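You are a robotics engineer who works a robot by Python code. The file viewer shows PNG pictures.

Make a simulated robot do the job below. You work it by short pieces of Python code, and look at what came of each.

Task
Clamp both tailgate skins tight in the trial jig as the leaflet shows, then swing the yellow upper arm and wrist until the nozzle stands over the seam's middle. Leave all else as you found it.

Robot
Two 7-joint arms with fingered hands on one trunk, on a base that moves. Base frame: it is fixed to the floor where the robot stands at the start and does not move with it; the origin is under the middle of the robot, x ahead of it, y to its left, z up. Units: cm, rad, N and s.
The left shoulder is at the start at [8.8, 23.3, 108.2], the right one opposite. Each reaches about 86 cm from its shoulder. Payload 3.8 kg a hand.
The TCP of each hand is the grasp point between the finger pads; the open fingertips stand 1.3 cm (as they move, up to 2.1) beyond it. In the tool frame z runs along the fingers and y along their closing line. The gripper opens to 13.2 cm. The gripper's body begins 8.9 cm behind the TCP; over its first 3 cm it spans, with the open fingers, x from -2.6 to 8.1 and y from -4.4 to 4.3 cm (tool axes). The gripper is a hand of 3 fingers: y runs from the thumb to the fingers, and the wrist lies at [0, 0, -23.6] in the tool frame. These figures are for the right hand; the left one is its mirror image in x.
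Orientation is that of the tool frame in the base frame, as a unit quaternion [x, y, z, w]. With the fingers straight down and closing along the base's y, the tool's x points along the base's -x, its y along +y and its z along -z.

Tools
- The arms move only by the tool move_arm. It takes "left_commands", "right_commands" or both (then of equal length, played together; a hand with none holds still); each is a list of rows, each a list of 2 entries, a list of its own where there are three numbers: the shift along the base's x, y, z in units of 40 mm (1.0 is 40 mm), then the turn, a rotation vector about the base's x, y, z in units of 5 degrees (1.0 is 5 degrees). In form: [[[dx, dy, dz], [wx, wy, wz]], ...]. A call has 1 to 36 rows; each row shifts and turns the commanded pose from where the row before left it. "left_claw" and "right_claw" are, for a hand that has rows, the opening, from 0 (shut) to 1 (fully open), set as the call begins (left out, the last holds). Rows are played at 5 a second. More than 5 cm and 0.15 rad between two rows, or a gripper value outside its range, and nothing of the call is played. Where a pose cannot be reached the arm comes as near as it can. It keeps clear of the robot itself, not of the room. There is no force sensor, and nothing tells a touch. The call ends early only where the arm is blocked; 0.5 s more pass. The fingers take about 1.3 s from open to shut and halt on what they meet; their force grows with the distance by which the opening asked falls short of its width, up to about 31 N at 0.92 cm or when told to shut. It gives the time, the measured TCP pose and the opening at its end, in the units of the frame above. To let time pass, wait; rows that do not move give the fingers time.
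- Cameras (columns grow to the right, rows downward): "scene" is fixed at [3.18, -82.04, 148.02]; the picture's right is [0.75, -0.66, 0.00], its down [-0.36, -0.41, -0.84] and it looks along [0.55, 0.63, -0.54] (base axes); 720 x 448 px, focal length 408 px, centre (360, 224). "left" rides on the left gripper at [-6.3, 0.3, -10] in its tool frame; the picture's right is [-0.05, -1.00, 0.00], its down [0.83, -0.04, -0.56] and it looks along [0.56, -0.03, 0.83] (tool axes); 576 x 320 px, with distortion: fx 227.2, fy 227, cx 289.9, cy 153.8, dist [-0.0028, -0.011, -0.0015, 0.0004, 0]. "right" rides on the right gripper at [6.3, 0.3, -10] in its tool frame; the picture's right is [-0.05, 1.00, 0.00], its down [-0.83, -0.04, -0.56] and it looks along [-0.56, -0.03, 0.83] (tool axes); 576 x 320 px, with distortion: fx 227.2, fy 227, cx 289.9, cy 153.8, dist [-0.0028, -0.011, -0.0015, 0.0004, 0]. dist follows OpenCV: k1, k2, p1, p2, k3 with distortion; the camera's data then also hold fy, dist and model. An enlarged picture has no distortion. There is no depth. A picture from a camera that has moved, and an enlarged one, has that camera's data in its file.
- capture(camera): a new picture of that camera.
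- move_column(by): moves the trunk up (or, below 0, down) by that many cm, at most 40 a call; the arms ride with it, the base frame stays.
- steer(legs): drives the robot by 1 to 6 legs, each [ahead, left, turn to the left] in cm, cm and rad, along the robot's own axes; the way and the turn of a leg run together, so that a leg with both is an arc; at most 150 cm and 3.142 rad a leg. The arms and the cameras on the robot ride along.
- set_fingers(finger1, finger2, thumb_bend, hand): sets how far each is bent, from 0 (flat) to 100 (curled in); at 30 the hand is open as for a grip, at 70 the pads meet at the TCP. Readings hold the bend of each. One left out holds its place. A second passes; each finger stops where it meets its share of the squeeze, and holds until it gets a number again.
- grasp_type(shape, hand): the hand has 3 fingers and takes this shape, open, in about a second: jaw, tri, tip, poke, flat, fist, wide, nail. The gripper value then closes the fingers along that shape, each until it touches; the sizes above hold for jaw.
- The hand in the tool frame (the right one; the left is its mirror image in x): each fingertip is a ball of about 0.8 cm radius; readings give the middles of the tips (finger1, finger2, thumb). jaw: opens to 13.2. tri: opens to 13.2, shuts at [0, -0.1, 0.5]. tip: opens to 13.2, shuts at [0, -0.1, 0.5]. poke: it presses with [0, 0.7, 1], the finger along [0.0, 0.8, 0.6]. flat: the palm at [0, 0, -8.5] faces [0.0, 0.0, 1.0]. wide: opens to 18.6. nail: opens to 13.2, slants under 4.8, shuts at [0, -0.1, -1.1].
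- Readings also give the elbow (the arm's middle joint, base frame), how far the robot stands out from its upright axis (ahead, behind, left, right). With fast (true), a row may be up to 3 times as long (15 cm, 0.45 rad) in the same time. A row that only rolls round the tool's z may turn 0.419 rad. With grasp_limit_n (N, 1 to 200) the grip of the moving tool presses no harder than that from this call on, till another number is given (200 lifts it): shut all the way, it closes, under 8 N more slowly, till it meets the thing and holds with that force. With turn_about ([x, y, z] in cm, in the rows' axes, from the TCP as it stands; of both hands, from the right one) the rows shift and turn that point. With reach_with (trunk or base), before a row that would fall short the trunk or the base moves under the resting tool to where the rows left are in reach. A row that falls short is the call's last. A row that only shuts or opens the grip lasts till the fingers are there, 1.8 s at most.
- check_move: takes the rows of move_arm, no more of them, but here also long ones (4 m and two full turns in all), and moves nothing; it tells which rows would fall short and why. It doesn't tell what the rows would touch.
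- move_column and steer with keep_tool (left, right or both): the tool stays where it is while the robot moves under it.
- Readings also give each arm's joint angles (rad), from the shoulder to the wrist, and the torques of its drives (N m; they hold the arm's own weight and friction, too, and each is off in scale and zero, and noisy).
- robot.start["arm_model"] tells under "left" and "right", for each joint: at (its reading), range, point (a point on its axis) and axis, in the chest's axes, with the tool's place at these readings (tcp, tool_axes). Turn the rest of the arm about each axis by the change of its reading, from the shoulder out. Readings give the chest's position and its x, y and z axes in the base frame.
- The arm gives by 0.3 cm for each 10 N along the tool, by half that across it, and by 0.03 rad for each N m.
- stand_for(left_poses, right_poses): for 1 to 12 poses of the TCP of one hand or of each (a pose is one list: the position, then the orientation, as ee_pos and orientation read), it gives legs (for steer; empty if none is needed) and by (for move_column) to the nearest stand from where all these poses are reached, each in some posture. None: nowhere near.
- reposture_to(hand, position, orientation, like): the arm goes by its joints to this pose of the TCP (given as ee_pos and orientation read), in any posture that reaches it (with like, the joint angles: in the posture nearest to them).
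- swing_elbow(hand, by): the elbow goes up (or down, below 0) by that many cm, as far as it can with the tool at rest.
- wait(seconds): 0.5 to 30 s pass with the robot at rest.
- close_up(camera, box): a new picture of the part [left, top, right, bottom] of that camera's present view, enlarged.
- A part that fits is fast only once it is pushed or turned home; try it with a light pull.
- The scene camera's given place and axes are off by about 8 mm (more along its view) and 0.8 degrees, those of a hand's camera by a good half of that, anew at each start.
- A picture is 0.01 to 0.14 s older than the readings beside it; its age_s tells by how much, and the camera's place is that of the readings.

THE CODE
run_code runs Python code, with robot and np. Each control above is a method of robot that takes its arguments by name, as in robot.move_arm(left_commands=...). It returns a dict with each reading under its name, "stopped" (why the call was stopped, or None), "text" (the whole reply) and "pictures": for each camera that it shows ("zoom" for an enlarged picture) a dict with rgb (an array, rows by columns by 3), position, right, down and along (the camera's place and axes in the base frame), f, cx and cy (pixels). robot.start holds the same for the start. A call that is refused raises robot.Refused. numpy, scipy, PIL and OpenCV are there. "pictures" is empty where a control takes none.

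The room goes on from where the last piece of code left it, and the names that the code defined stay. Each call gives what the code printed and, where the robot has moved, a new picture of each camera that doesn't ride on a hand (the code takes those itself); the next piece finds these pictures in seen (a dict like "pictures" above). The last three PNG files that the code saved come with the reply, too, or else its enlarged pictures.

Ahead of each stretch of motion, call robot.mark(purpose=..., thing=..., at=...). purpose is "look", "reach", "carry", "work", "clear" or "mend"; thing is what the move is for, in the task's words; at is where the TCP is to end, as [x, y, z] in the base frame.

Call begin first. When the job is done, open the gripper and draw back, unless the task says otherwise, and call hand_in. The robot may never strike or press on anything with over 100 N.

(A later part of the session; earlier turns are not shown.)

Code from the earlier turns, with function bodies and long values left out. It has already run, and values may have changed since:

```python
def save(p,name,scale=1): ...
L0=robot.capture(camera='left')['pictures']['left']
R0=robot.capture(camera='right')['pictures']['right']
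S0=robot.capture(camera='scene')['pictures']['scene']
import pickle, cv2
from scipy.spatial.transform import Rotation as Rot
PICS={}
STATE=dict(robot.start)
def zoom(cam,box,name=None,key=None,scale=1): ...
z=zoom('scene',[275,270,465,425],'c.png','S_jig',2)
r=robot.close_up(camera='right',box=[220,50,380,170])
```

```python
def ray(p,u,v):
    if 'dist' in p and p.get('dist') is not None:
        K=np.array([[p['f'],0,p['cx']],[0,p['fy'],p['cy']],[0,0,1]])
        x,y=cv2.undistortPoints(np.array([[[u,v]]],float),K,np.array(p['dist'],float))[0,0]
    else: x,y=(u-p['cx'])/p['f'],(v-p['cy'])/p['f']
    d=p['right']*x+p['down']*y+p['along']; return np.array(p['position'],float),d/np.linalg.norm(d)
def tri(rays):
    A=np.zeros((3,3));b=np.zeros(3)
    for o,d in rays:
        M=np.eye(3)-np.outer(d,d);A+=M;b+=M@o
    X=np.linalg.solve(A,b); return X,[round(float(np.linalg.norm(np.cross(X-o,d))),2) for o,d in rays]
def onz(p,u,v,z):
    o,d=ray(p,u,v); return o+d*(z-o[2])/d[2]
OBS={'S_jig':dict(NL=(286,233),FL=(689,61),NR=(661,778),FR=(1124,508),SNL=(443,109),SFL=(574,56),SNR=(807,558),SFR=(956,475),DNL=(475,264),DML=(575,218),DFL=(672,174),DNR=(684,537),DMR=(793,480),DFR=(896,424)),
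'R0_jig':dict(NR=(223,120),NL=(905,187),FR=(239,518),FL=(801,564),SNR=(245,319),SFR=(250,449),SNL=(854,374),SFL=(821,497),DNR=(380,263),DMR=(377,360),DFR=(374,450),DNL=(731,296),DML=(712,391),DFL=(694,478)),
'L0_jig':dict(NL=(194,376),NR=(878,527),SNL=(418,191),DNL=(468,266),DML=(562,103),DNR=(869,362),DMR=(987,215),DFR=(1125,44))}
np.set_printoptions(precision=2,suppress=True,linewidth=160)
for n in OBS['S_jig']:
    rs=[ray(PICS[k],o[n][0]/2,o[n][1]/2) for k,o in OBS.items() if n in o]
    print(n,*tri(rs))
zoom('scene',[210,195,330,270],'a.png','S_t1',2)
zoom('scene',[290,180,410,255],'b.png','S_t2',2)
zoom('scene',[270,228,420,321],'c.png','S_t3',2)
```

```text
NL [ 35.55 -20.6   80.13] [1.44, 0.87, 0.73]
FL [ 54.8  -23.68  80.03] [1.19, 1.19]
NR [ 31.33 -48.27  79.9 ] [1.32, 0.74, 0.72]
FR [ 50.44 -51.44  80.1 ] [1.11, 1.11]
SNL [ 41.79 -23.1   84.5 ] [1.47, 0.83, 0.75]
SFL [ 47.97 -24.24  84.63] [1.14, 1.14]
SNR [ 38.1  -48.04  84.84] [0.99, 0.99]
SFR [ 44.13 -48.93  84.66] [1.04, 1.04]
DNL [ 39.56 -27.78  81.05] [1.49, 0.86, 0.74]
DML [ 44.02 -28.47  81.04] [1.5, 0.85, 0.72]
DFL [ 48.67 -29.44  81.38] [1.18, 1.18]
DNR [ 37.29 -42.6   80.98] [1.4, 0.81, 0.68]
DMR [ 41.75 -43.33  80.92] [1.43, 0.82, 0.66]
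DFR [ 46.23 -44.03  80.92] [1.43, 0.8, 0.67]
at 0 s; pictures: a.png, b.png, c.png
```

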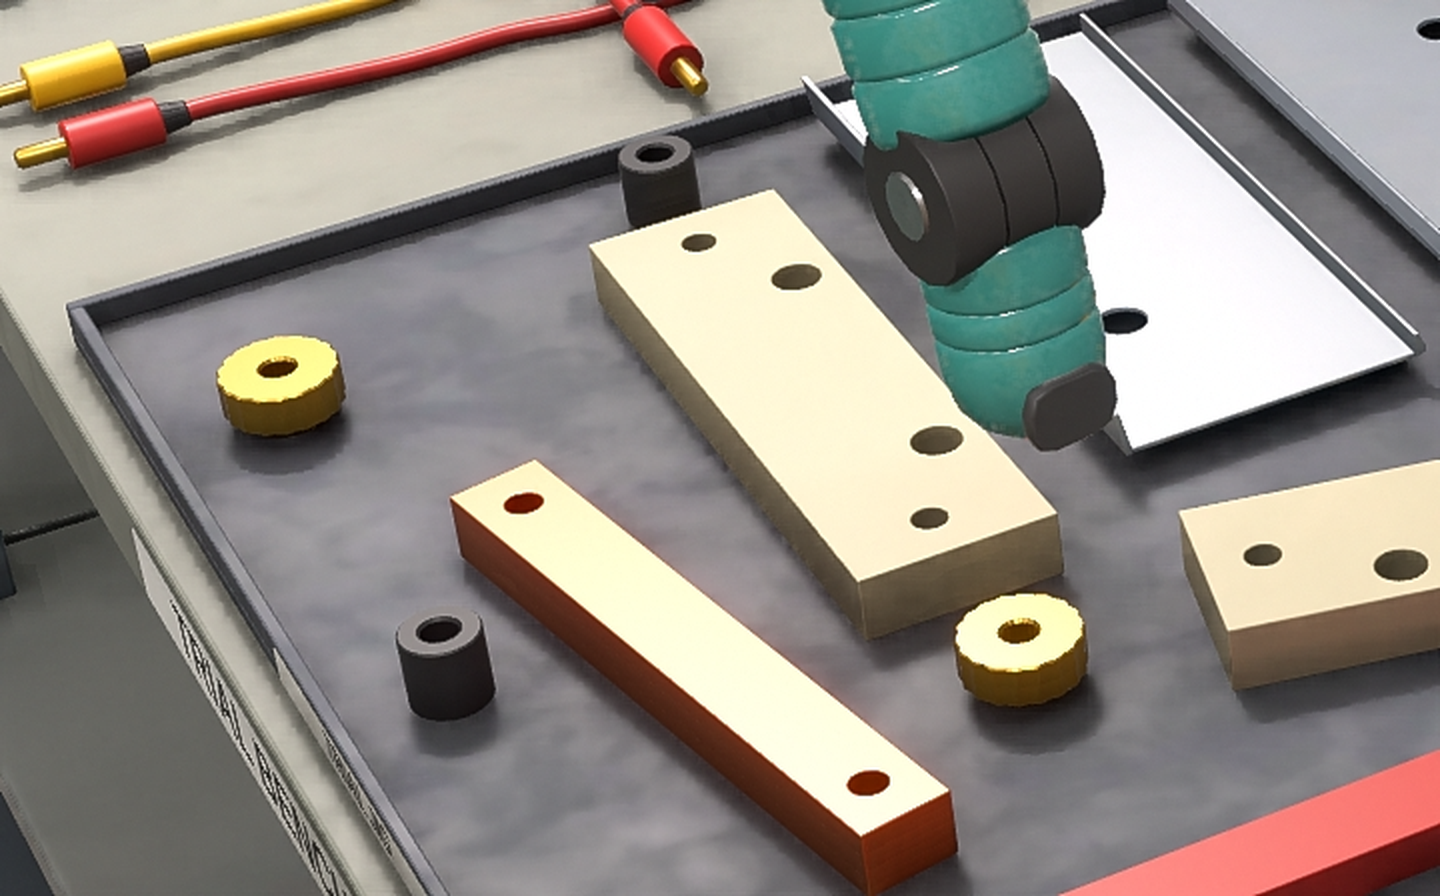

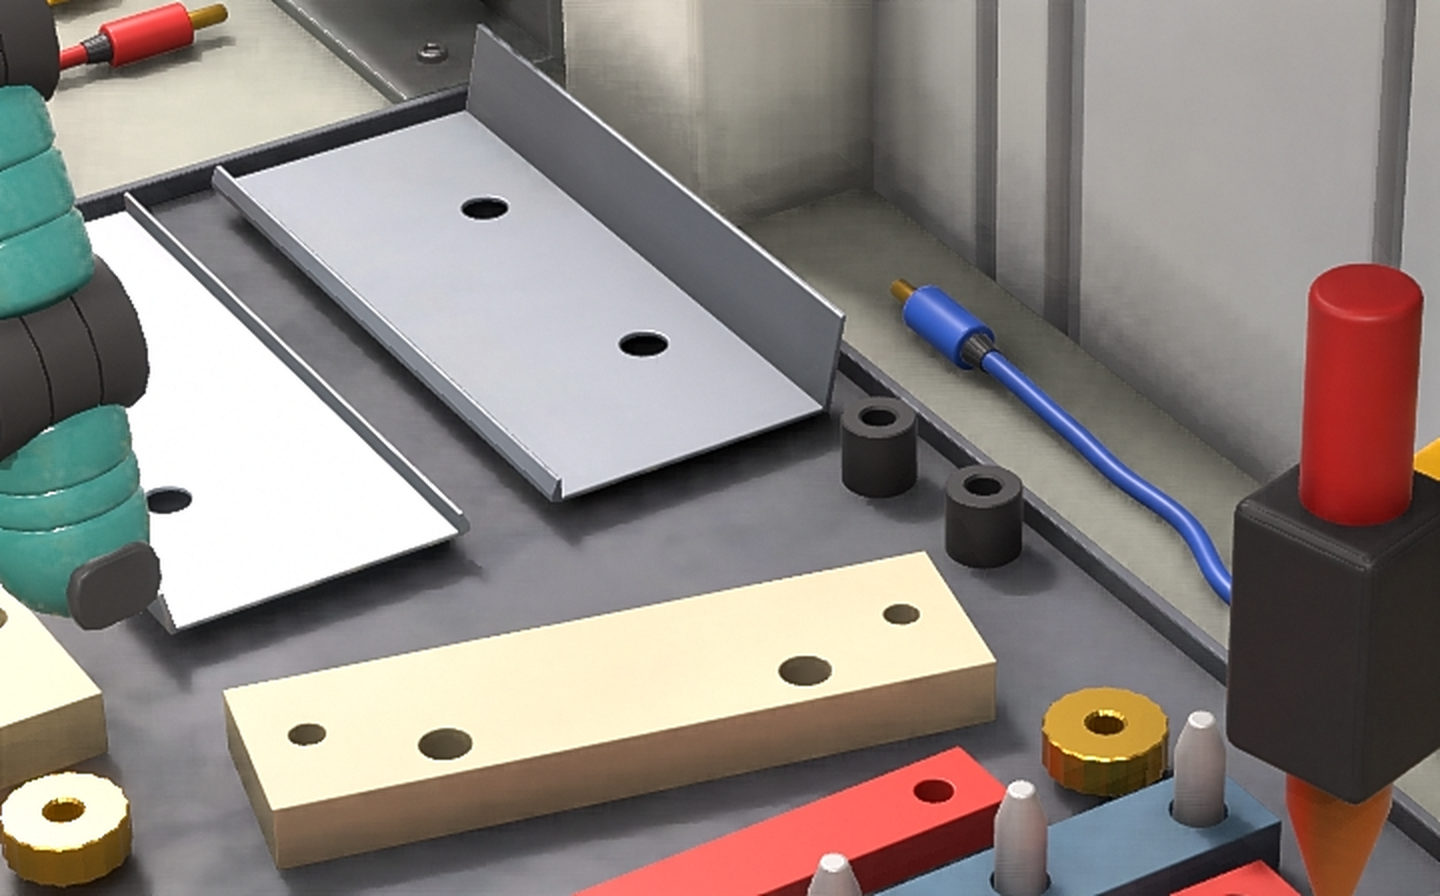

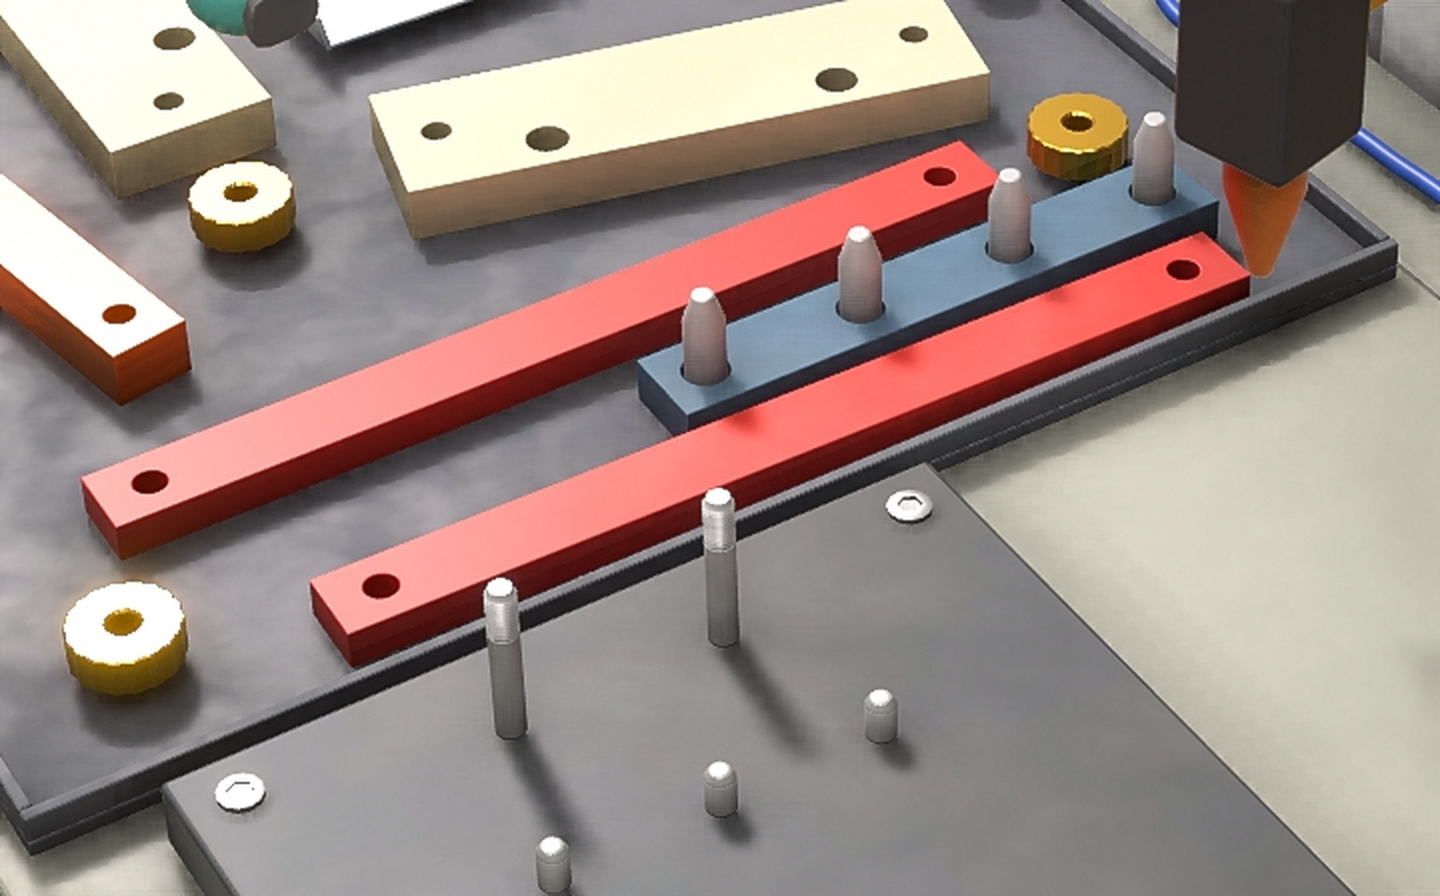

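```python
zoom('right',[330,120,474,215],'a.png','R0_t1',2)
zoom('right',[430,70,576,160],'b.png','R0_t2',2)
zoom('right',[230,170,390,290],'c.png','R0_arm',2)
```

```text
at 0 s; pictures: a.png, b.png, c.png
```

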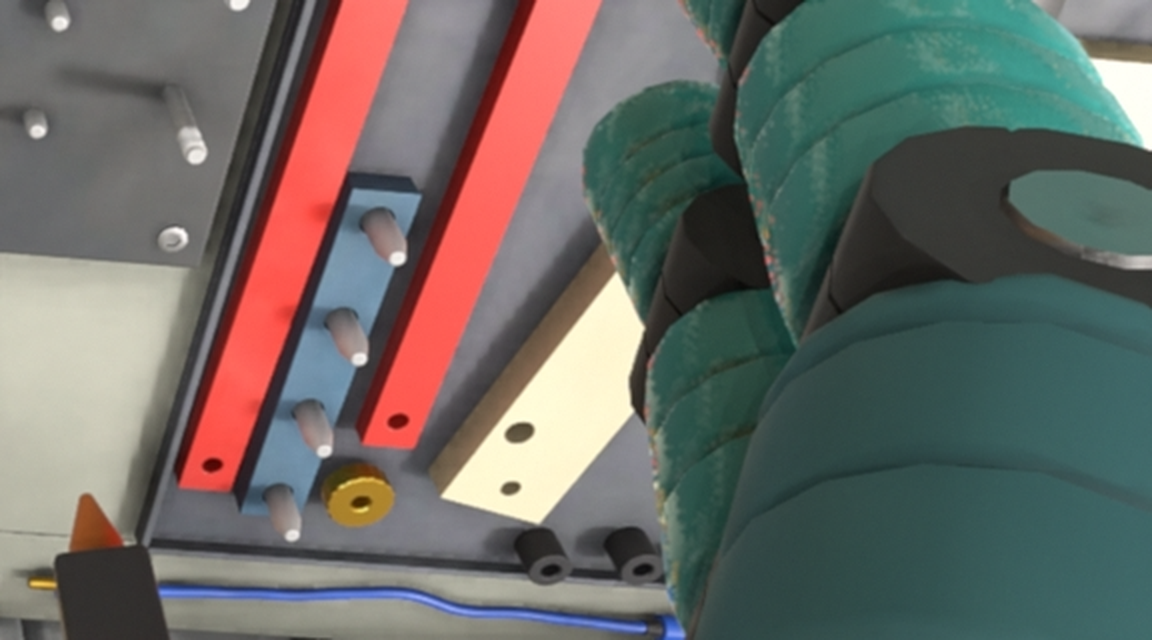

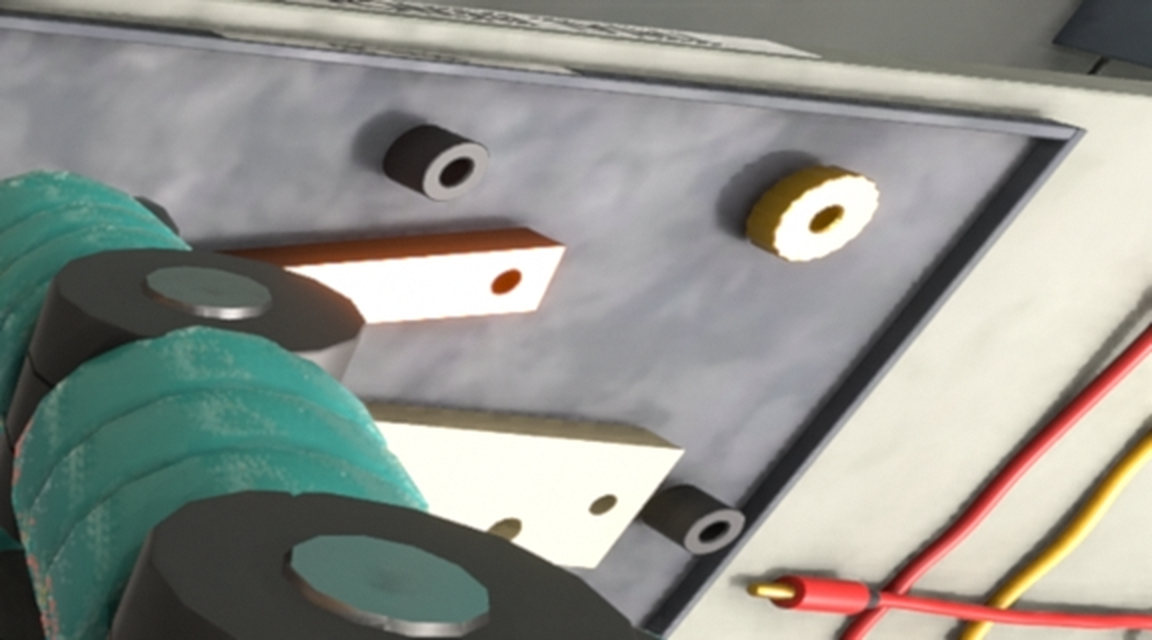

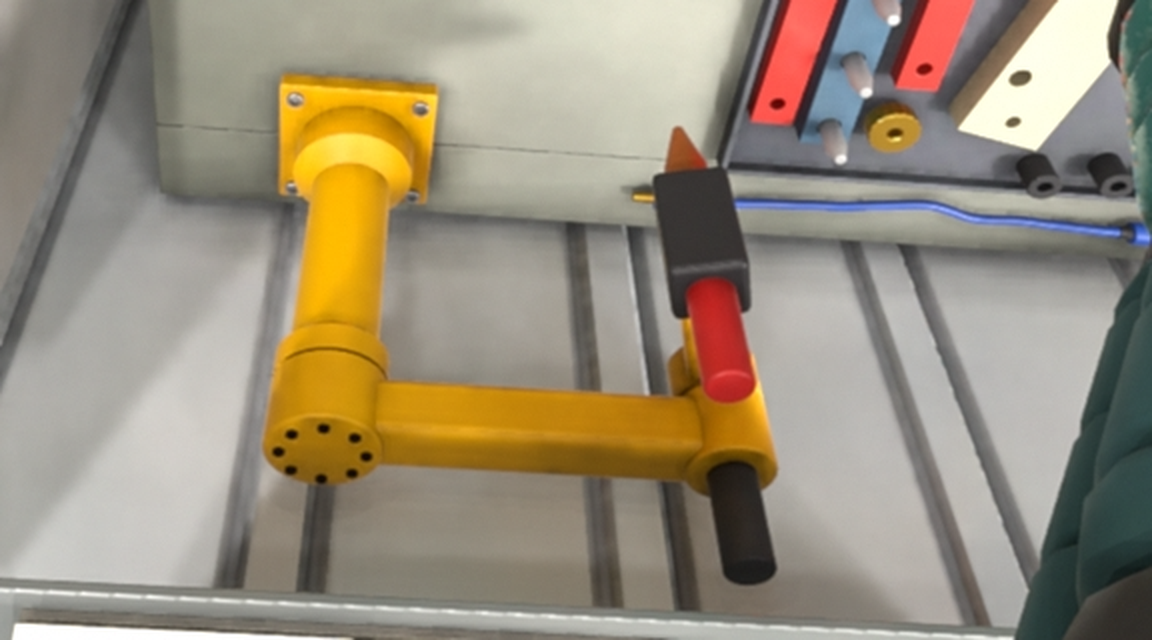

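```python
zoom('left',[60,0,240,100],'a.png','L0_t1',2)
zoom('left',[230,0,410,100],'b.png','L0_t2',2)
zoom('scene',[360,170,560,330],'c.png','S_arm',2)
```

```text
at 0 s; pictures: a.png, b.png, c.png
```

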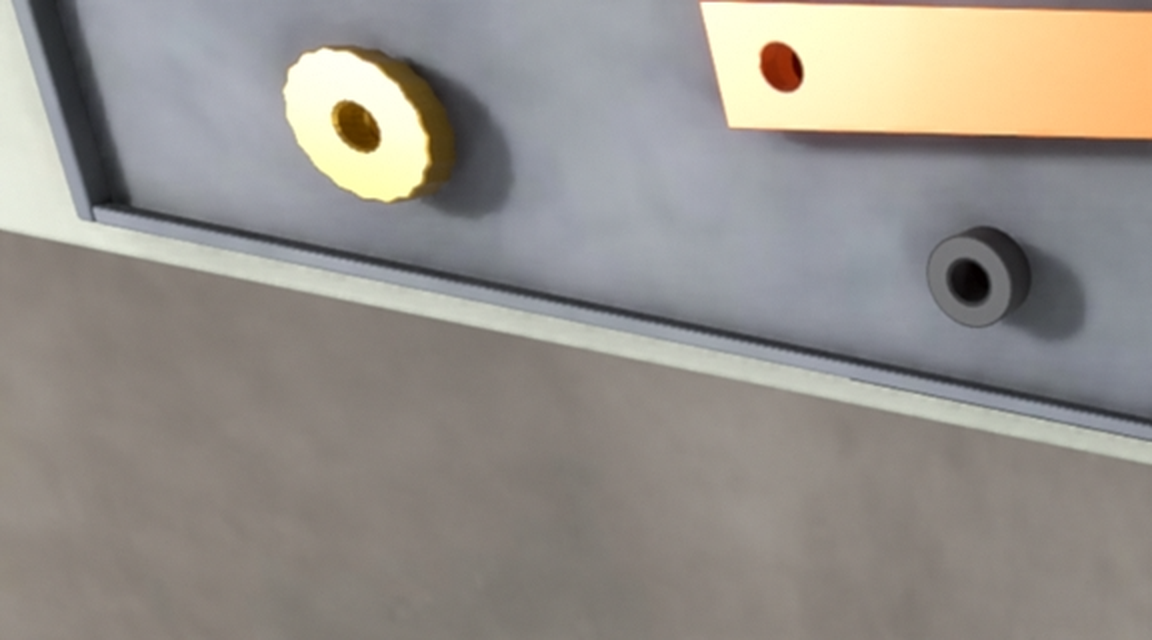

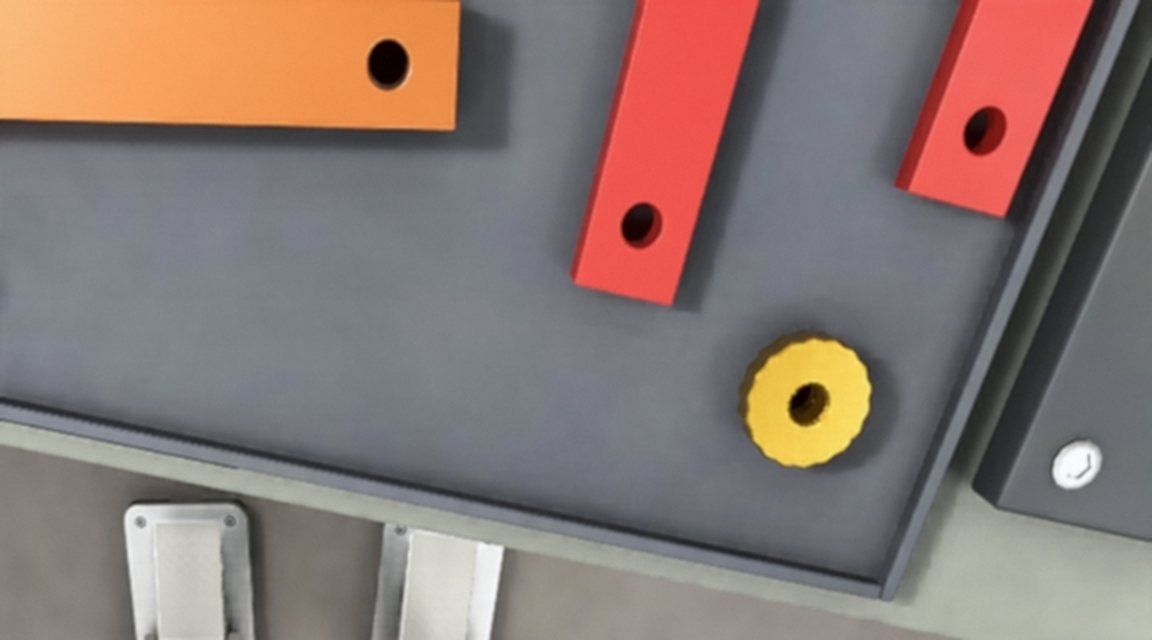

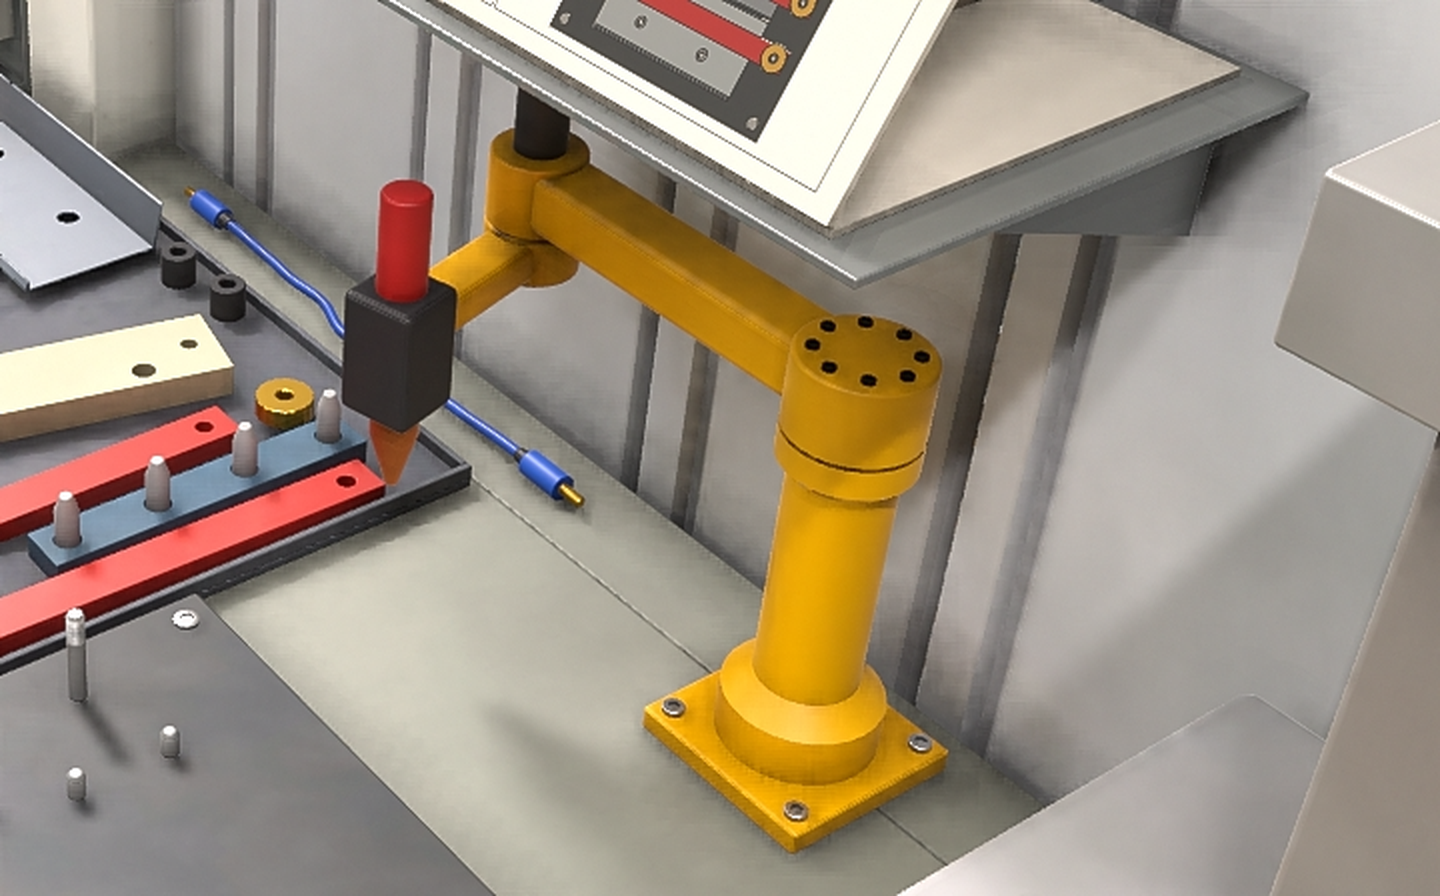

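```python
from scipy.optimize import least_squares
OBS['S_t1']=dict(nut1=(277,367),sp1=(437,630),sp2=(656,154),cuA=(524,503),cuB=(868,783),b1sA=(699,242),b1bA=(796,276),b1bB=(936,439),b1sB=(929,517),nut2=(1019,630),b2sN=(1262,554),b2bN=(1401,564))
OBS['S_t2']=dict(sp3=(879,416),sp4=(983,484),b2sN=(307,734),b2bN=(445,744),b2bF=(805,670),b2sF=(901,613),nut2=(64,810),nut3=(1104,721),r1F=(933,790),P4=(1201,719),P3=(1020,789),P2=(833,861))
OBS['S_t3']=dict(nut4=(123,622),r1N=(150,482),r1F=(940,176),r2N=(381,585),r2F=(1183,269),P1=(702,294),P2=(859,233),P3=(1009,175),P4=(1154,119),cuB=(119,314),nut2=(240,191),nut3=(1077,121),noz=(1262,274),NL=(240,792),FL=(909,506),SNL=(500,585),SFL=(718,496),DFL=(880,695),DML=(720,768),DNL=(552,844))
OBS['R0_t1']=dict(P1=(398,258),P2=(360,360),P3=(325,451),P4=(292,535),r2F=(213,465),r1F=(398,421),nut3=(360,502),b2bF=(519,432),b2sF=(511,488),sp4=(550,570),sp3=(640,570),FL=(173,239),SFL=(196,155),DFL=(37,131),noz=(86,496))
OBS['R0_t2']=dict(sp1=(456,171),nut1=(826,218),cuA=(506,282),b1sA=(603,504),sp2=(714,531))
OBS['L0_t1']=dict(nut1=(356,126),cuA=(782,67),sp1=(968,282))
OBS['L0_t2']=dict(cuB=(388,64),r1N=(642,225),r2N=(985,130),nut4=(809,404),NL=(1077,464))
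OBS['R0_jig'].update(nut4=(1070,205),r2N=(977,334),P1=(981,578)); OBS['L0_jig'].update(r2N=(128,133))
OBS['S_arm']=dict(col=(867,351),red=(406,195),noz=(390,484),ybNL=(673,707),ybNR=(795,810),ybFR=(920,743))
OBS['R0_arm']=dict(col=(322,453),red=(729,383),noz=(679,128),ybNL=(421,108),ybNR=(295,99),ybFR=(293,188))
SAMEZ=[['NL','NR','FL','FR'],['SNL','SNR','SFL','SFR'],['DNL','DML','DFL','DNR','DMR','DFR'],['nut1','nut2','nut3','nut4'],['sp1','sp2','sp3','sp4'],['cuA','cuB'],['b1sA','b1bA','b1bB','b1sB','b2sN','b2bN','b2bF','b2sF'],['r1N','r1F','r2N','r2F'],['P1','P2','P3','P4'],['ybNL','ybNR','ybFR']]
CAL={c:np.zeros(6) for c in ('scene','left','right')}
def campose(p,cal=None):
    cal=CAL[p['cam']] if cal is None else cal
    R=np.stack([p['right'],p['down'],p['along']],1); U,_,Vt=np.linalg.svd(R); R=U@Vt
    return np.array(p['position'])+R@cal[:3], R@Rot.from_rotvec(cal[3:]).as_matrix()
def proj(p,X,cal=None):
    o,R=campose(p,cal); c=(np.atleast_2d(X)-o)@R
    return np.squeeze(np.stack([p['f']*c[:,0]/c[:,2]+p['cx'],p['f']*c[:,1]/c[:,2]+p['cy']],1))
def ray(p,u,v):
    o,R=campose(p); d=R@np.array([(u-p['cx'])/p['f'],(v-p['cy'])/p['f'],1]); return o,d/np.linalg.norm(d)
PT={}
def BA(verbose=True):
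    names=sorted({n for o in OBS.values() for n in o}); idx={n:i for i,n in enumerate(names)}
    X0=[]
    for n in names:
        rs=[ray(PICS[k],o[n][0]/2,o[n][1]/2) for k,o in OBS.items() if n in o]
        if n in PT: X0.append(PT[n])
        elif len({tuple(r[0]) for r in rs})>1: X0.append(tri(rs)[0])
        else: o,d=rs[0]; X0.append(o+d*(80-o[2])/d[2])
    cams=['scene','left','right']
    def res(x,split=False):
        cal={c:x[6*i:6*i+6] for i,c in enumerate(cams)}; X=x[18:].reshape(-1,3); out=[]; per={}
        for k,o in OBS.items():
            p=PICS[k]; e=proj(p,X[[idx[n] for n in o]],cal[p['cam']]).reshape(-1,2)-np.array(list(o.values()))/2
            per[k]=e; out.append(e.ravel()/0.7)
        for c in cams:
            s=(0.6,0.010) if c=='scene' else (0.3,0.006)
            out+= [cal[c][:3]/s[0],cal[c][3:]/s[1]]
        for g in SAMEZ:
            zz=X[[idx[n] for n in g if n in idx],2]; out.append((zz-zz.mean())/0.02)
        return per if split else np.concatenate(out)
    s=least_squares(res,np.concatenate([CAL[c] for c in cams]+[np.ravel(X0)]),loss='soft_l1')
    for i,c in enumerate(cams): CAL[c]=s.x[6*i:6*i+6]
    for n in names: PT[n]=s.x[18+3*idx[n]:21+3*idx[n]]
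    if verbose:
        for c in cams: print(c,CAL[c][:3],np.degrees(CAL[c][3:]))
        print({k:round(float(np.sqrt((e**2).mean())),2) for k,e in res(s.x,True).items()})
BA()
for n in PT: print(n,PT[n])
r=robot.capture(camera='right'); print(r['text'])
```

```text
scene [-0.17  0.54  0.01] [-0.41 -0.9   0.22]
left [ 0.16 -0.17 -0.01] [-0.39  0.33  0.13]
right [ 0.16  0.02 -0.21] [-0.28  0.03 -0.11]
{'S_jig': 0.23, 'R0_jig': 0.3, 'L0_jig': 0.29, 'S_t1': 0.18, 'S_t2': 0.17, 'S_t3': 0.17, 'R0_t1': 0.25, 'R0_t2': 0.26, 'L0_t1': 0.09, 'L0_t2': 0.11, 'S_arm': 0.3, 'R0_arm': 0.18}
DFL [ 47.87 -29.07  80.98]
DFR [ 45.65 -43.9   80.98]
DML [ 43.41 -28.41  80.98]
DMR [ 41.19 -43.25  80.98]
DNL [ 38.95 -27.75  80.98]
DNR [ 36.75 -42.58  80.98]
FL [ 53.75 -23.4   79.92]
FR [ 49.63 -51.11  79.92]
NL [ 34.92 -20.61  79.93]
NR [ 30.8  -48.29  79.92]
P1 [ 53.49 -15.21  82.22]
P2 [ 58.46 -15.93  82.22]
P3 [ 63.38 -16.68  82.22]
P4 [ 68.33 -17.44  82.22]
SFL [ 47.09 -23.95  84.4 ]
SFR [ 43.41 -48.64  84.4 ]
SNL [ 41.18 -23.04  84.41]
SNR [ 37.46 -47.78  84.4 ]
b1bA [52.3  16.66 80.06]
b1bB [50.97  7.77 80.06]
b1sA [51.25 19.83 80.06]
b1sB [49.03  5.02 80.06]
b2bF [64.76 -7.47 80.06]
b2bN [56.4  -4.12 80.06]
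b2sF [68.13 -7.16 80.05]
b2sN [54.17 -1.6  80.06]
col [ 69.3  -44.95  98.36]
cuA [41.94 12.   80.11]
cuB [42.42 -2.99 80.1 ]
noz [ 62.64 -27.15  85.14]
nut1 [40.27 21.92 79.9 ]
nut2 [48.24 -0.14 79.91]
nut3 [ 68.85 -13.7   79.91]
nut4 [ 35.98 -13.62  79.91]
r1F [ 64.34 -12.63  79.5 ]
r1N [39.58 -9.03 79.5 ]
r2F [ 66.56 -20.53  79.5 ]
r2N [ 41.88 -16.41  79.5 ]
red [ 62.43 -27.25 100.11]
sp1 [37.84  8.47 80.24]
sp2 [52.55 24.36 80.24]
sp3 [73.54 -0.12 80.25]
sp4 [73.37 -4.36 80.24]
ybFR [ 72.32 -49.05  79.14]
ybNL [ 66.23 -40.84  79.14]
ybNR [ 65.17 -47.95  79.14]
taken
at 0 s; pictures: none, as the robot has not moved
```

```python
def Z(k,u,v,z): return onz(PICS[k],u/2,v/2,z)
def height(k,top,bot,z):
    T=Z(k,*top,z); o,d=ray(PICS[k],bot[0]/2,bot[1]/2)
    t=np.dot(T[:2]-o[:2],d[:2])/np.dot(d[:2],d[:2]); return z-(o+t*d)[2]
print('copper',[Z('S_t1',*c,80.1) for c in [(451,496),(538,460),(948,790),(863,836)]],height('S_t1',(863,836),(871,893),80.1),height('S_t1',(948,790),(957,848),80.1))
print('b1',[Z('S_t1',*c,80.06) for c in [(589,245),(773,189),(1057,512),(859,581)]],height('S_t1',(859,581),(868,640),80.06))
print('b2',[Z('S_t2',*c,80.06) for c in [(224,689),(926,551),(996,660),(274,809)]],height('S_t2',(274,809),(279,868),80.06))
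print('r2',[Z('S_t3',*c,79.5) for c in [(311,580),(1203,233),(1249,277),(351,634)]],height('S_t3',(351,634),(354,667),79.5))
print('r1',[Z('S_t3',*c,79.5) for c in [(82,478),(961,141),(118,527)]],height('S_t3',(118,527),(122,560),79.5))
print('jig',[Z('S_jig',*c,79.8) for c in [(240,228),(702,36),(1183,524),(646,841)]],height('S_jig',(646,841),(649,875),79.8))
print('stud h',height('S_jig',(807,558),(805,651),84.4),'dowel',height('S_jig',(684,537),(684,564),80.98))
print('skin2',[Z('S_t2',*c,78.45) for c in [(232,176),(467,111),(824,406),(563,496),(485,208),(644,344)]])
print('skin1',[Z('S_t2',*c,78.45) for c in [(126,212),(460,531),(176,628),(168,499)]])
print('tray',[Z('S_t3',*c,78.9) for c in [(25,820),(1397,242)]],Z('S_t1',68,305,78.9))
def width(k,u1,u2,v,P):
    p=PICS[k]; o,R=campose(p); c=(P-o)@R; return abs(u2-u1)/2*c[2]/p['f']*c[2]/np.hypot(c[0],c[2])
print('nut d',width('S_t3',64,187,630,PT['nut4']),'hole',width('S_t3',103,143,622,PT['nut4']))
print('spacer d',width('S_t2',841,916,420,PT['sp3']),'hole',width('S_t2',860,898,420,PT['sp3']))
print('pin d',width('S_t3',682,726,340,PT['P1']),'rack hole',width('S_t3',681,731,370,PT['P1']))
print('stud d',width('S_t3',485,517,610,PT['SNL']),'dowel',width('S_t3',537,569,870,PT['DNL']))
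print('cu hole',width('S_t1',847,890,783,PT['cuB']),'block small',width('S_t2',288,326,734,PT['b2sN']),'big',width('S_t2',418,473,744,PT['b2bN']),'bar',width('S_t3',363,399,585,PT['r2N']),'skin',width('S_t2',619,668,344,Z('S_t2',644,344,78.45)))
zoom('scene',[330,110,580,240],'a.png','S_shelf',2)
zoom('right',[150,200,450,320],'b.png','R0_shelf',2)
```

```text
copper [array([40.75, 13.46, 80.1 ]), array([43.1 , 13.45, 80.1 ]), array([43.62, -4.39, 80.1 ]), array([41.34, -4.54, 80.1 ])] 1.6155422537830475 1.6605473675810458
b1 [array([49.01, 21.63, 80.06]), array([54.11, 20.88, 80.06]), array([51.46,  3.13, 80.06]), array([46.37,  3.86, 80.06])] 1.739659119902214
b2 [array([53.74,  1.23, 80.06]), array([70.42, -5.5 , 80.06]), array([ 68.51, -10.23,  80.06]), array([51.83, -3.58, 80.06])] 1.7205750019172967
r2 [array([ 40.64, -15.06,  79.5 ]), array([ 68.16, -19.73,  79.5 ]), array([ 67.68, -22.05,  79.5 ]), array([ 40.28, -17.41,  79.5 ])] 1.123843957896412
r1 [array([38.31, -7.69, 79.5 ]), array([ 65.97, -11.76,  79.5 ]), array([ 38.  , -10.01,  79.5 ])] 1.1375937940052552
jig [array([ 33.75, -19.03,  79.8 ]), array([ 55.33, -22.44,  79.8 ]), array([ 50.72, -52.82,  79.8 ]), array([ 29.14, -49.52,  79.8 ])] 1.8194562759895234
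stud h 4.743788860406596 dowel 1.4210291872397818
skin2 [array([70.04, 24.7 , 78.45]), array([77.58, 23.31, 78.45]), array([74.67,  3.47, 78.45]), array([66.65,  4.61, 78.45]), array([74.41, 18.24, 78.45]), array([73.08,  9.23, 78.45])]
skin1 [array([66.53, 24.98, 78.45]), array([63.62,  5.06, 78.45]), array([55.58,  6.25, 78.45]), array([58.81, 11.39, 78.45])]
tray [array([ 31.  , -17.04,  78.9 ]), array([ 72.62, -23.19,  78.9 ])] [38.03 29.91 78.9 ]
nut d 3.046412244553324 hole 0.9907031689604308
spacer d 1.9614225900568103 hole 0.9937874456287837
pin d 1.1886742120259985 rack hole 1.3507661500295438
stud d 0.7569444997627364 dowel 0.7387457181025573
cu hole 0.9438341296610747 block small 0.9002688544339147 big 1.3019224973402244 bar 0.9154686437289129 skin 1.3479432248346594
at 0 s; pictures: a.png, b.png
```

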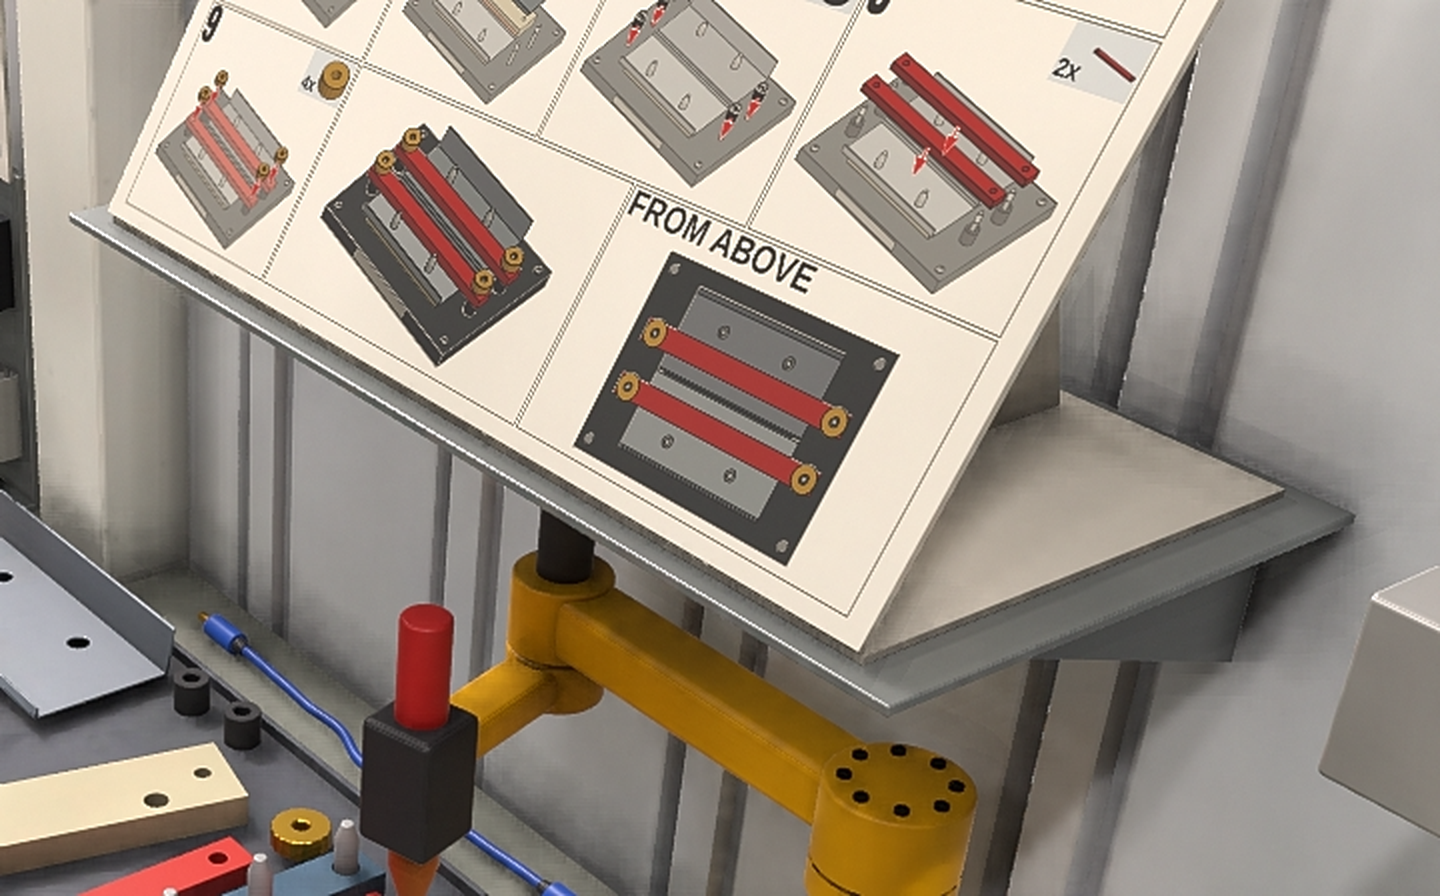

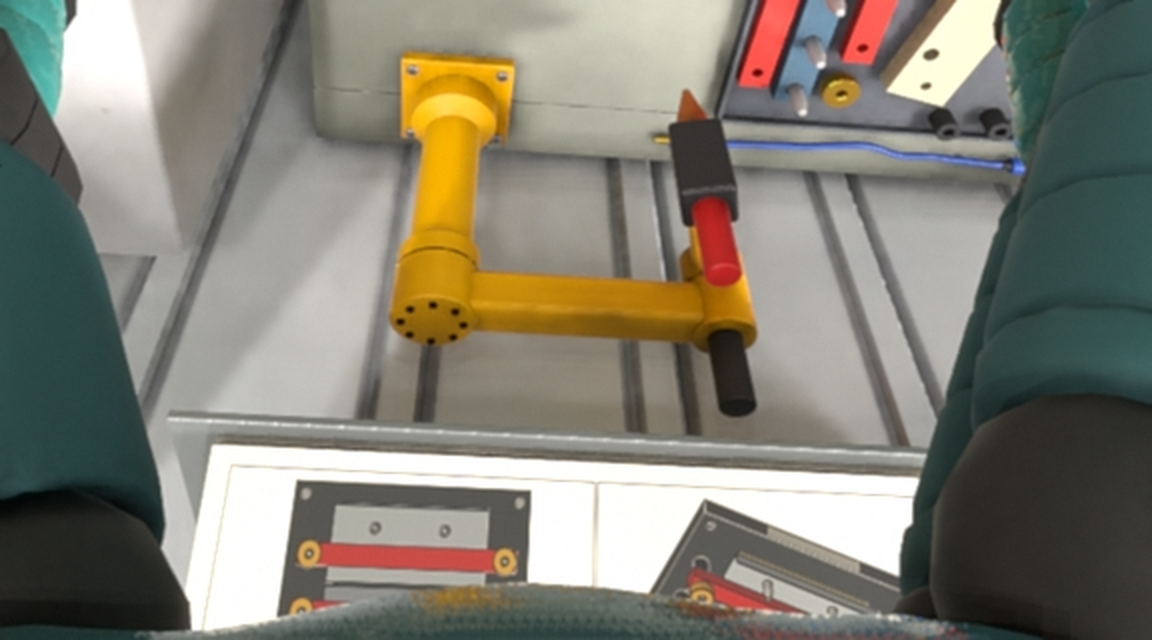

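```python
def T2(a,b): return tri([ray(PICS[a[0]],a[1]/2,a[2]/2),ray(PICS[b[0]],b[1]/2,b[2]/2)])
sc=T2(('S_shelf',887,708),('R0_shelf',169,413)); print('shelf corner',sc)
zs=sc[0][2]; print(Z('S_shelf',70,214,zs),Z('S_shelf',1354,514,zs))
print('leaflet corner',T2(('S_shelf',859,652),('R0_shelf',212,446)))
print('black handle top', T2(('S_arm',540,135),('R0_arm',732,468)))
for k,p in (('S0',S0),('R0',R0),('L0',L0)):
    p=dict(p); p['cam']={'S':'scene','R':'right','L':'left'}[k[0]]; PICS[k]=p
print('machine corner',T2(('S0',916,700),('R0',355,316)), T2(('S0',916,700),('R0',441,170)))
def Rz(a): return Rot.from_euler('z',a,degrees=True)
DOWN=Rot.from_quat([0,1,0,0])
def ori(yaw,tilt=0,tdir=0):
    # yaw about base z from DOWN; tilt: fingers lean toward azimuth tdir
    ax=np.array([np.sin(np.radians(tdir)),-np.cos(np.radians(tdir)),0])
    return Rot.from_rotvec(ax*np.radians(tilt))*Rz(yaw)*DOWN
def pose(p,R): return [float(a) for a in p]+[float(a) for a in R.as_quat()]
for nm,p,R in [('cu',[42,4.5,79.5],ori(90)),('cu2',[42,4.5,79.5],ori(-90)),('b1',[50,12,79.5],ori(82)),('b2',[61,-4,79.5],ori(-20)),('skin2',[72,14,79.5],ori(82)),('skin2t',[72,14,79.5],ori(82,20,0)),('sp2',[52.5,24,79.5],ori(0)),('sp3',[73.5,0,79.5],ori(0,20,0)),('jig',[42,-36,81],ori(82)),('nut',[37.5,-47.8,84],ori(0))]:
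    r=robot.stand_for(right_poses=[pose(p,R)]); print(nm,r['text'])
```

```text
shelf corner (array([ 54.02, -52.69, 111.65]), [0.06, 0.06])
[ 61.02  -7.03 111.65] [ 74.98 -55.71 111.65]
leaflet corner (array([ 55.04, -50.92, 112.4 ]), [0.04, 0.04])
black handle top (array([ 72.01, -26.04,  98.47]), [0.39, 0.39])
machine corner (array([ 42.88, -58.62,  94.24]), [0.2, 0.2]) (array([ 38.09, -53.78,  89.11]), [8.25, 8.25])
cu legs: []
by: 0.0
cu2 legs: []
by: 0.0
b1 legs: [[7.5, 0.0, 0.0]]
by: 0.0
b2 legs: [[7.5, 0.0, 0.0]]
by: 0.0
skin2 legs: [[15.0, 15.0, 0.0], [0.0, 0.0, 0.262]]
by: 0.0
skin2t legs: [[15.0, 15.0, 0.0]]
by: 0.0
sp2 legs: [[7.5, 15.0, 0.0]]
by: 0.0
sp3 legs: [[15.0, 0.0, 0.0]]
by: 0.0
jig legs: []
by: 0.0
nut legs: []
by: 0.0
at 0 s; pictures: scene
```

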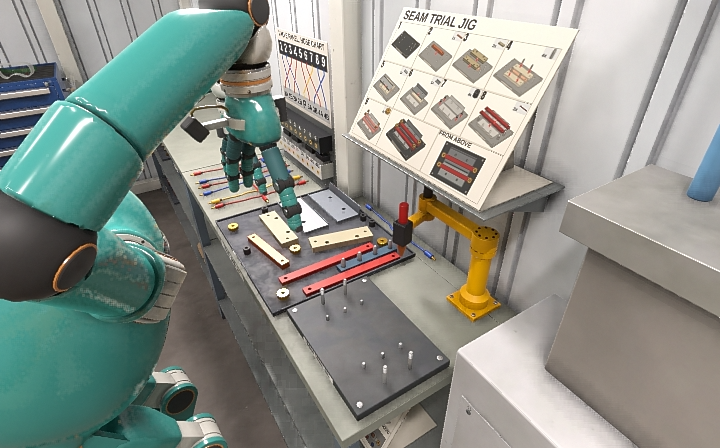

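```python
AM=robot.start['arm_model']
def fk(side,q,chest=None):
    m=AM[side]; R=np.eye(3); t=np.zeros(3); pts=[]
    for i in range(7):
        a=np.array(m['axis'][i]); a=a/np.linalg.norm(a); p=np.array(m['point'][i]); pts.append(R@p+t)
        Ri=Rot.from_rotvec(a*(q[i]-m['at'][i])).as_matrix(); t=R@(p-Ri@p)+t; R=R@Ri
    P=R@np.array(m['tcp'])+t; A=R@np.array(m['tool_axes']).T
    cp,cR=chest if chest is not None else (np.array(STATE['chest position']),np.array(STATE['chest axes']).T)
    return cp+cR@P, cR@A, np.array([cp+cR@p for p in pts])
for s in ('left','right'):
    P,A,pts=fk(s,STATE[s+'_joint angles']); print(P,Rot.from_matrix(A).as_quat()); print(pts)
def chest_at(bx,by,h):
    Rb=Rz(h).as_matrix(); return Rb@np.array(robot.start['chest position'])+np.array([bx,by,0]), Rb@np.array(robot.start['chest axes']).T
def ik(side,P,R,q0,chest=None,ez=None):
    rg=np.array(AM[side]['range']); lo,hi=rg[:,0]+0.03,rg[:,1]-0.03
    def f(q):
        p,A,pts=fk(side,q,chest); e=[p-P,20*Rot.from_matrix(A@R.as_matrix().T).as_rotvec(),0.02*(q-q0)]
        if ez is not None: e.append([0.02*(pts[3][2]-ez)])
        return np.concatenate(e)
    s=least_squares(f,np.clip(q0,lo+1e-3,hi-1e-3),bounds=(lo,hi),max_nfev=60); p,A,pts=fk(side,s.x,chest)
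    return s.x,np.linalg.norm(s.fun[:6]),pts
tests=[('cu',[42,4.5,79.8],ori(92)),('cu-',[42,4.5,79.8],ori(-88)),('b1',[50,12,80.5],ori(82)),('b2',[61,-4.5,80.5],ori(-22)),('skin1',[60.5,15.5,80],ori(82)),('skin2',[72,14,80],ori(82)),('sp2',[52.5,24.4,80],ori(30)),('nut1',[40.3,22,80],ori(30)),('sp3',[73.5,0,80],ori(0)),('P4',[68.3,-17.4,82],ori(-8,25,-8)),('jig',[38,-35,81],ori(82)),('jig-',[38,-35,81],ori(-98)),('nut',[37.5,-47.8,84],ori(0)),('nutL',[41.2,-23,84],ori(0))]
for b in [(14,4,0),(14,4,15),(16,8,10)]:
    print(b); ch=chest_at(*b)
    for nm,p,R in tests:
        best=min((ik('right',np.array(p,float),R,np.array([1.5,1.0,-0.8,1.2,-0.9,1.4,j7]),ch,ez=110) for j7 in (-1.5,1.5)),key=lambda r:r[1])
        print('  ',nm,best[0],round(best[1],2),best[2][3])
```

```text
[ 37.11  -2.86 106.83] [-0.  1. -0.  0.]
[[  6.07  17.3  105.9 ]
 [  8.85  23.16 108.24]
 [ 17.67  24.73 111.89]
 [ 38.35  25.61 121.39]
 [ 39.76  16.49 125.16]
 [ 37.07  -2.85 130.47]
 [ 37.08  -2.85 124.96]]
[ 25.02 -36.22 119.79] [0. 1. 0. 0.]
[[  6.07 -17.48 105.9 ]
 [  8.35 -23.99 106.15]
 [  5.19 -30.49 112.57]
 [  0.13 -45.09 129.29]
 [  7.83 -43.47 135.4 ]
 [ 24.95 -36.24 143.43]
 [ 24.97 -36.23 137.93]]
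(14, 4, 0)
   cu [ 2.08  0.61 -1.53  2.3  -1.64  1.36  2.11] 0.0 [ 55.21 -21.53 109.96]
   cu- [ 2.08  0.61 -1.53  2.3  -1.64  1.36 -1.04] 0.0 [ 55.21 -21.53 109.96]
   b1 [ 2.11  0.47 -1.5   1.87 -1.54  1.37  1.99] 0.0 [ 55.17 -16.88 109.97]
   b2 [ 1.98  0.95 -1.49  1.9  -1.54  1.37 -2.95] 0.0 [ 52.51 -32.58 109.96]
   skin1 [ 2.15  0.36 -1.56  1.39 -1.43  1.34  1.61] 0.0 [ 54.65 -13.14 109.96]
   skin2 [ 2.2   0.21 -1.77  0.79 -1.15  1.32  1.11] 0.0 [ 53.37  -8.54 109.94]
   sp2 [ 2.22  0.09 -1.55  1.3  -1.41  1.34  2.69] 0.0 [ 51.77  -4.82 109.97]
   nut1 [ 2.21  0.1  -1.49  1.71  1.63 -1.35 -0.02] 0.0 [ 51.79  -4.86 109.99]
   sp3 [ 2.08  0.64 -1.61  1.22 -1.37  1.34  2.56] 0.0 [ 55.11 -22.73 109.95]
   P4 [ 1.6   1.26 -1.13  2.1  -2.08  1.43  2.97] 0.01 [ 45.41 -42.89 105.32]
   jig [ 0.49  2.54 -0.76  2.48 -1.06  0.52  0.45] 2.13 [ 26.2  -40.69 130.28]
   jig- [ 0.49  2.54 -0.76  2.48 -1.06  0.52 -2.69] 2.13 [ 26.2  -40.69 130.28]
   nut [ 1.82  2.54 -1.74  2.27 -1.4   1.2   1.65] 0.03 [  9.49 -47.02 117.98]
   nutL [ 0.76  1.26 -0.04  2.48 -1.44  1.98  2.8 ] 3.81 [ 33.34 -48.79  96.1 ]
(14, 4, 15)
   cu [ 1.58  0.72 -1.11  2.48 -1.76  1.82  2.27] 0.31 [ 59.4  -18.71  96.84]
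   cu- [ 2.67  0.65 -2.16  2.48  1.55 -0.68  2.39] 0.23 [ 54.46  -9.53 126.6 ]
   b1 [ 2.04  0.76 -1.49  2.12 -1.58  1.37  2.2 ] 0.0 [ 61.02 -15.19 109.96]
   b2 [ 1.82  1.33 -1.39  2.16 -1.58  1.37 -2.82] 0.0 [ 56.2  -33.45 109.94]
   skin1 [ 2.05  0.72 -1.53  1.71 -1.51  1.35  1.83] 0.0 [ 60.94 -13.73 109.96]
   skin2 [ 2.06  0.7  -1.59  1.3  -1.4   1.34  1.42] 0.0 [ 60.87 -13.04 109.95]
   sp2 [ 2.13  0.43 -1.53  1.61 -1.49  1.35  2.93] 0.0 [ 58.66  -4.18 109.97]
   nut1 [ 2.15  0.34 -1.51  1.93 -1.56  1.35 -2.94] 0.0 [ 57.5   -1.64 109.97]
   sp3 [ 1.94  1.08 -1.52  1.58 -1.47  1.35  2.75] 0.0 [ 59.66 -25.75 109.95]
   P4 [ 0.85  1.49 -0.38  2.3  -2.1   1.53  2.97] 0.01 [ 46.58 -43.48 102.58]
   jig [ 1.06  2.54 -1.57  2.48 -1.28  0.66  0.42] 4.52 [ 28.21 -41.4  127.43]
   jig- [ 1.06  2.54 -1.57  2.48 -1.28  0.66 -2.72] 4.52 [ 28.21 -41.4  127.43]
   nut [ 0.05  2.54 -1.57  2.1   0.81  0.74 -0.44] 4.31 [ 41.96 -35.29 128.24]
   nutL [ 0.52  2.54 -0.62  2.48 -0.81  0.76  2.07] 6.99 [ 36.99 -35.86 130.54]
(16, 8, 10)
   cu [ 1.46  0.64 -1.01  2.48 -1.74  1.98  2.19] 1.78 [ 57.68 -17.53  92.58]
   cu- [ 2.94  0.38 -2.39  2.48  1.76 -0.29  2.2 ] 1.55 [ 47.79  -1.2  131.76]
   b1 [ 2.04  0.76 -1.49  2.21 -1.6   1.38  2.2 ] 0.0 [ 61.18 -15.12 109.96]
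   b2 [ 1.81  1.34 -1.39  2.2  -1.59  1.38 -2.87] 0.0 [ 54.65 -33.15 109.94]
   skin1 [ 2.05  0.72 -1.52  1.8  -1.53  1.35  1.84] 0.0 [ 61.21 -13.73 109.96]
   skin2 [ 2.06  0.7  -1.57  1.4  -1.43  1.34  1.43] 0.0 [ 61.21 -13.17 109.95]
   sp2 [ 2.13  0.42 -1.52  1.72 -1.51  1.35  2.97] 0.0 [ 59.74  -3.92 109.97]
   nut1 [ 2.15  0.32 -1.5   2.04  1.56 -1.36  0.25] 0.0 [ 58.58  -0.78 110.02]
   sp3 [ 1.95  1.08 -1.51  1.63 -1.48  1.35  2.72] 0.0 [ 58.99 -25.38 109.95]
   P4 [ 1.05  1.63 -0.66  2.31 -2.05  1.34  2.97] 0.01 [ 44.53 -42.19 107.51]
   jig [ 1.1   2.54 -1.57  2.48 -1.38  0.68  0.44] 3.5 [ 25.75 -38.7  127.11]
   jig- [ 1.1   2.54 -1.57  2.48 -1.38  0.68 -2.71] 3.5 [ 25.75 -38.7  127.11]
   nut [ 0.42  2.54 -1.57  1.99  0.14  0.62  0.17] 3.5 [ 34.99 -34.94 129.7 ]
   nutL [ 0.65  2.54 -0.78  2.48 -0.84  0.76  1.91] 6.28 [ 33.29 -34.72 130.39]
at 0 s; pictures: none, as the robot has not moved
```

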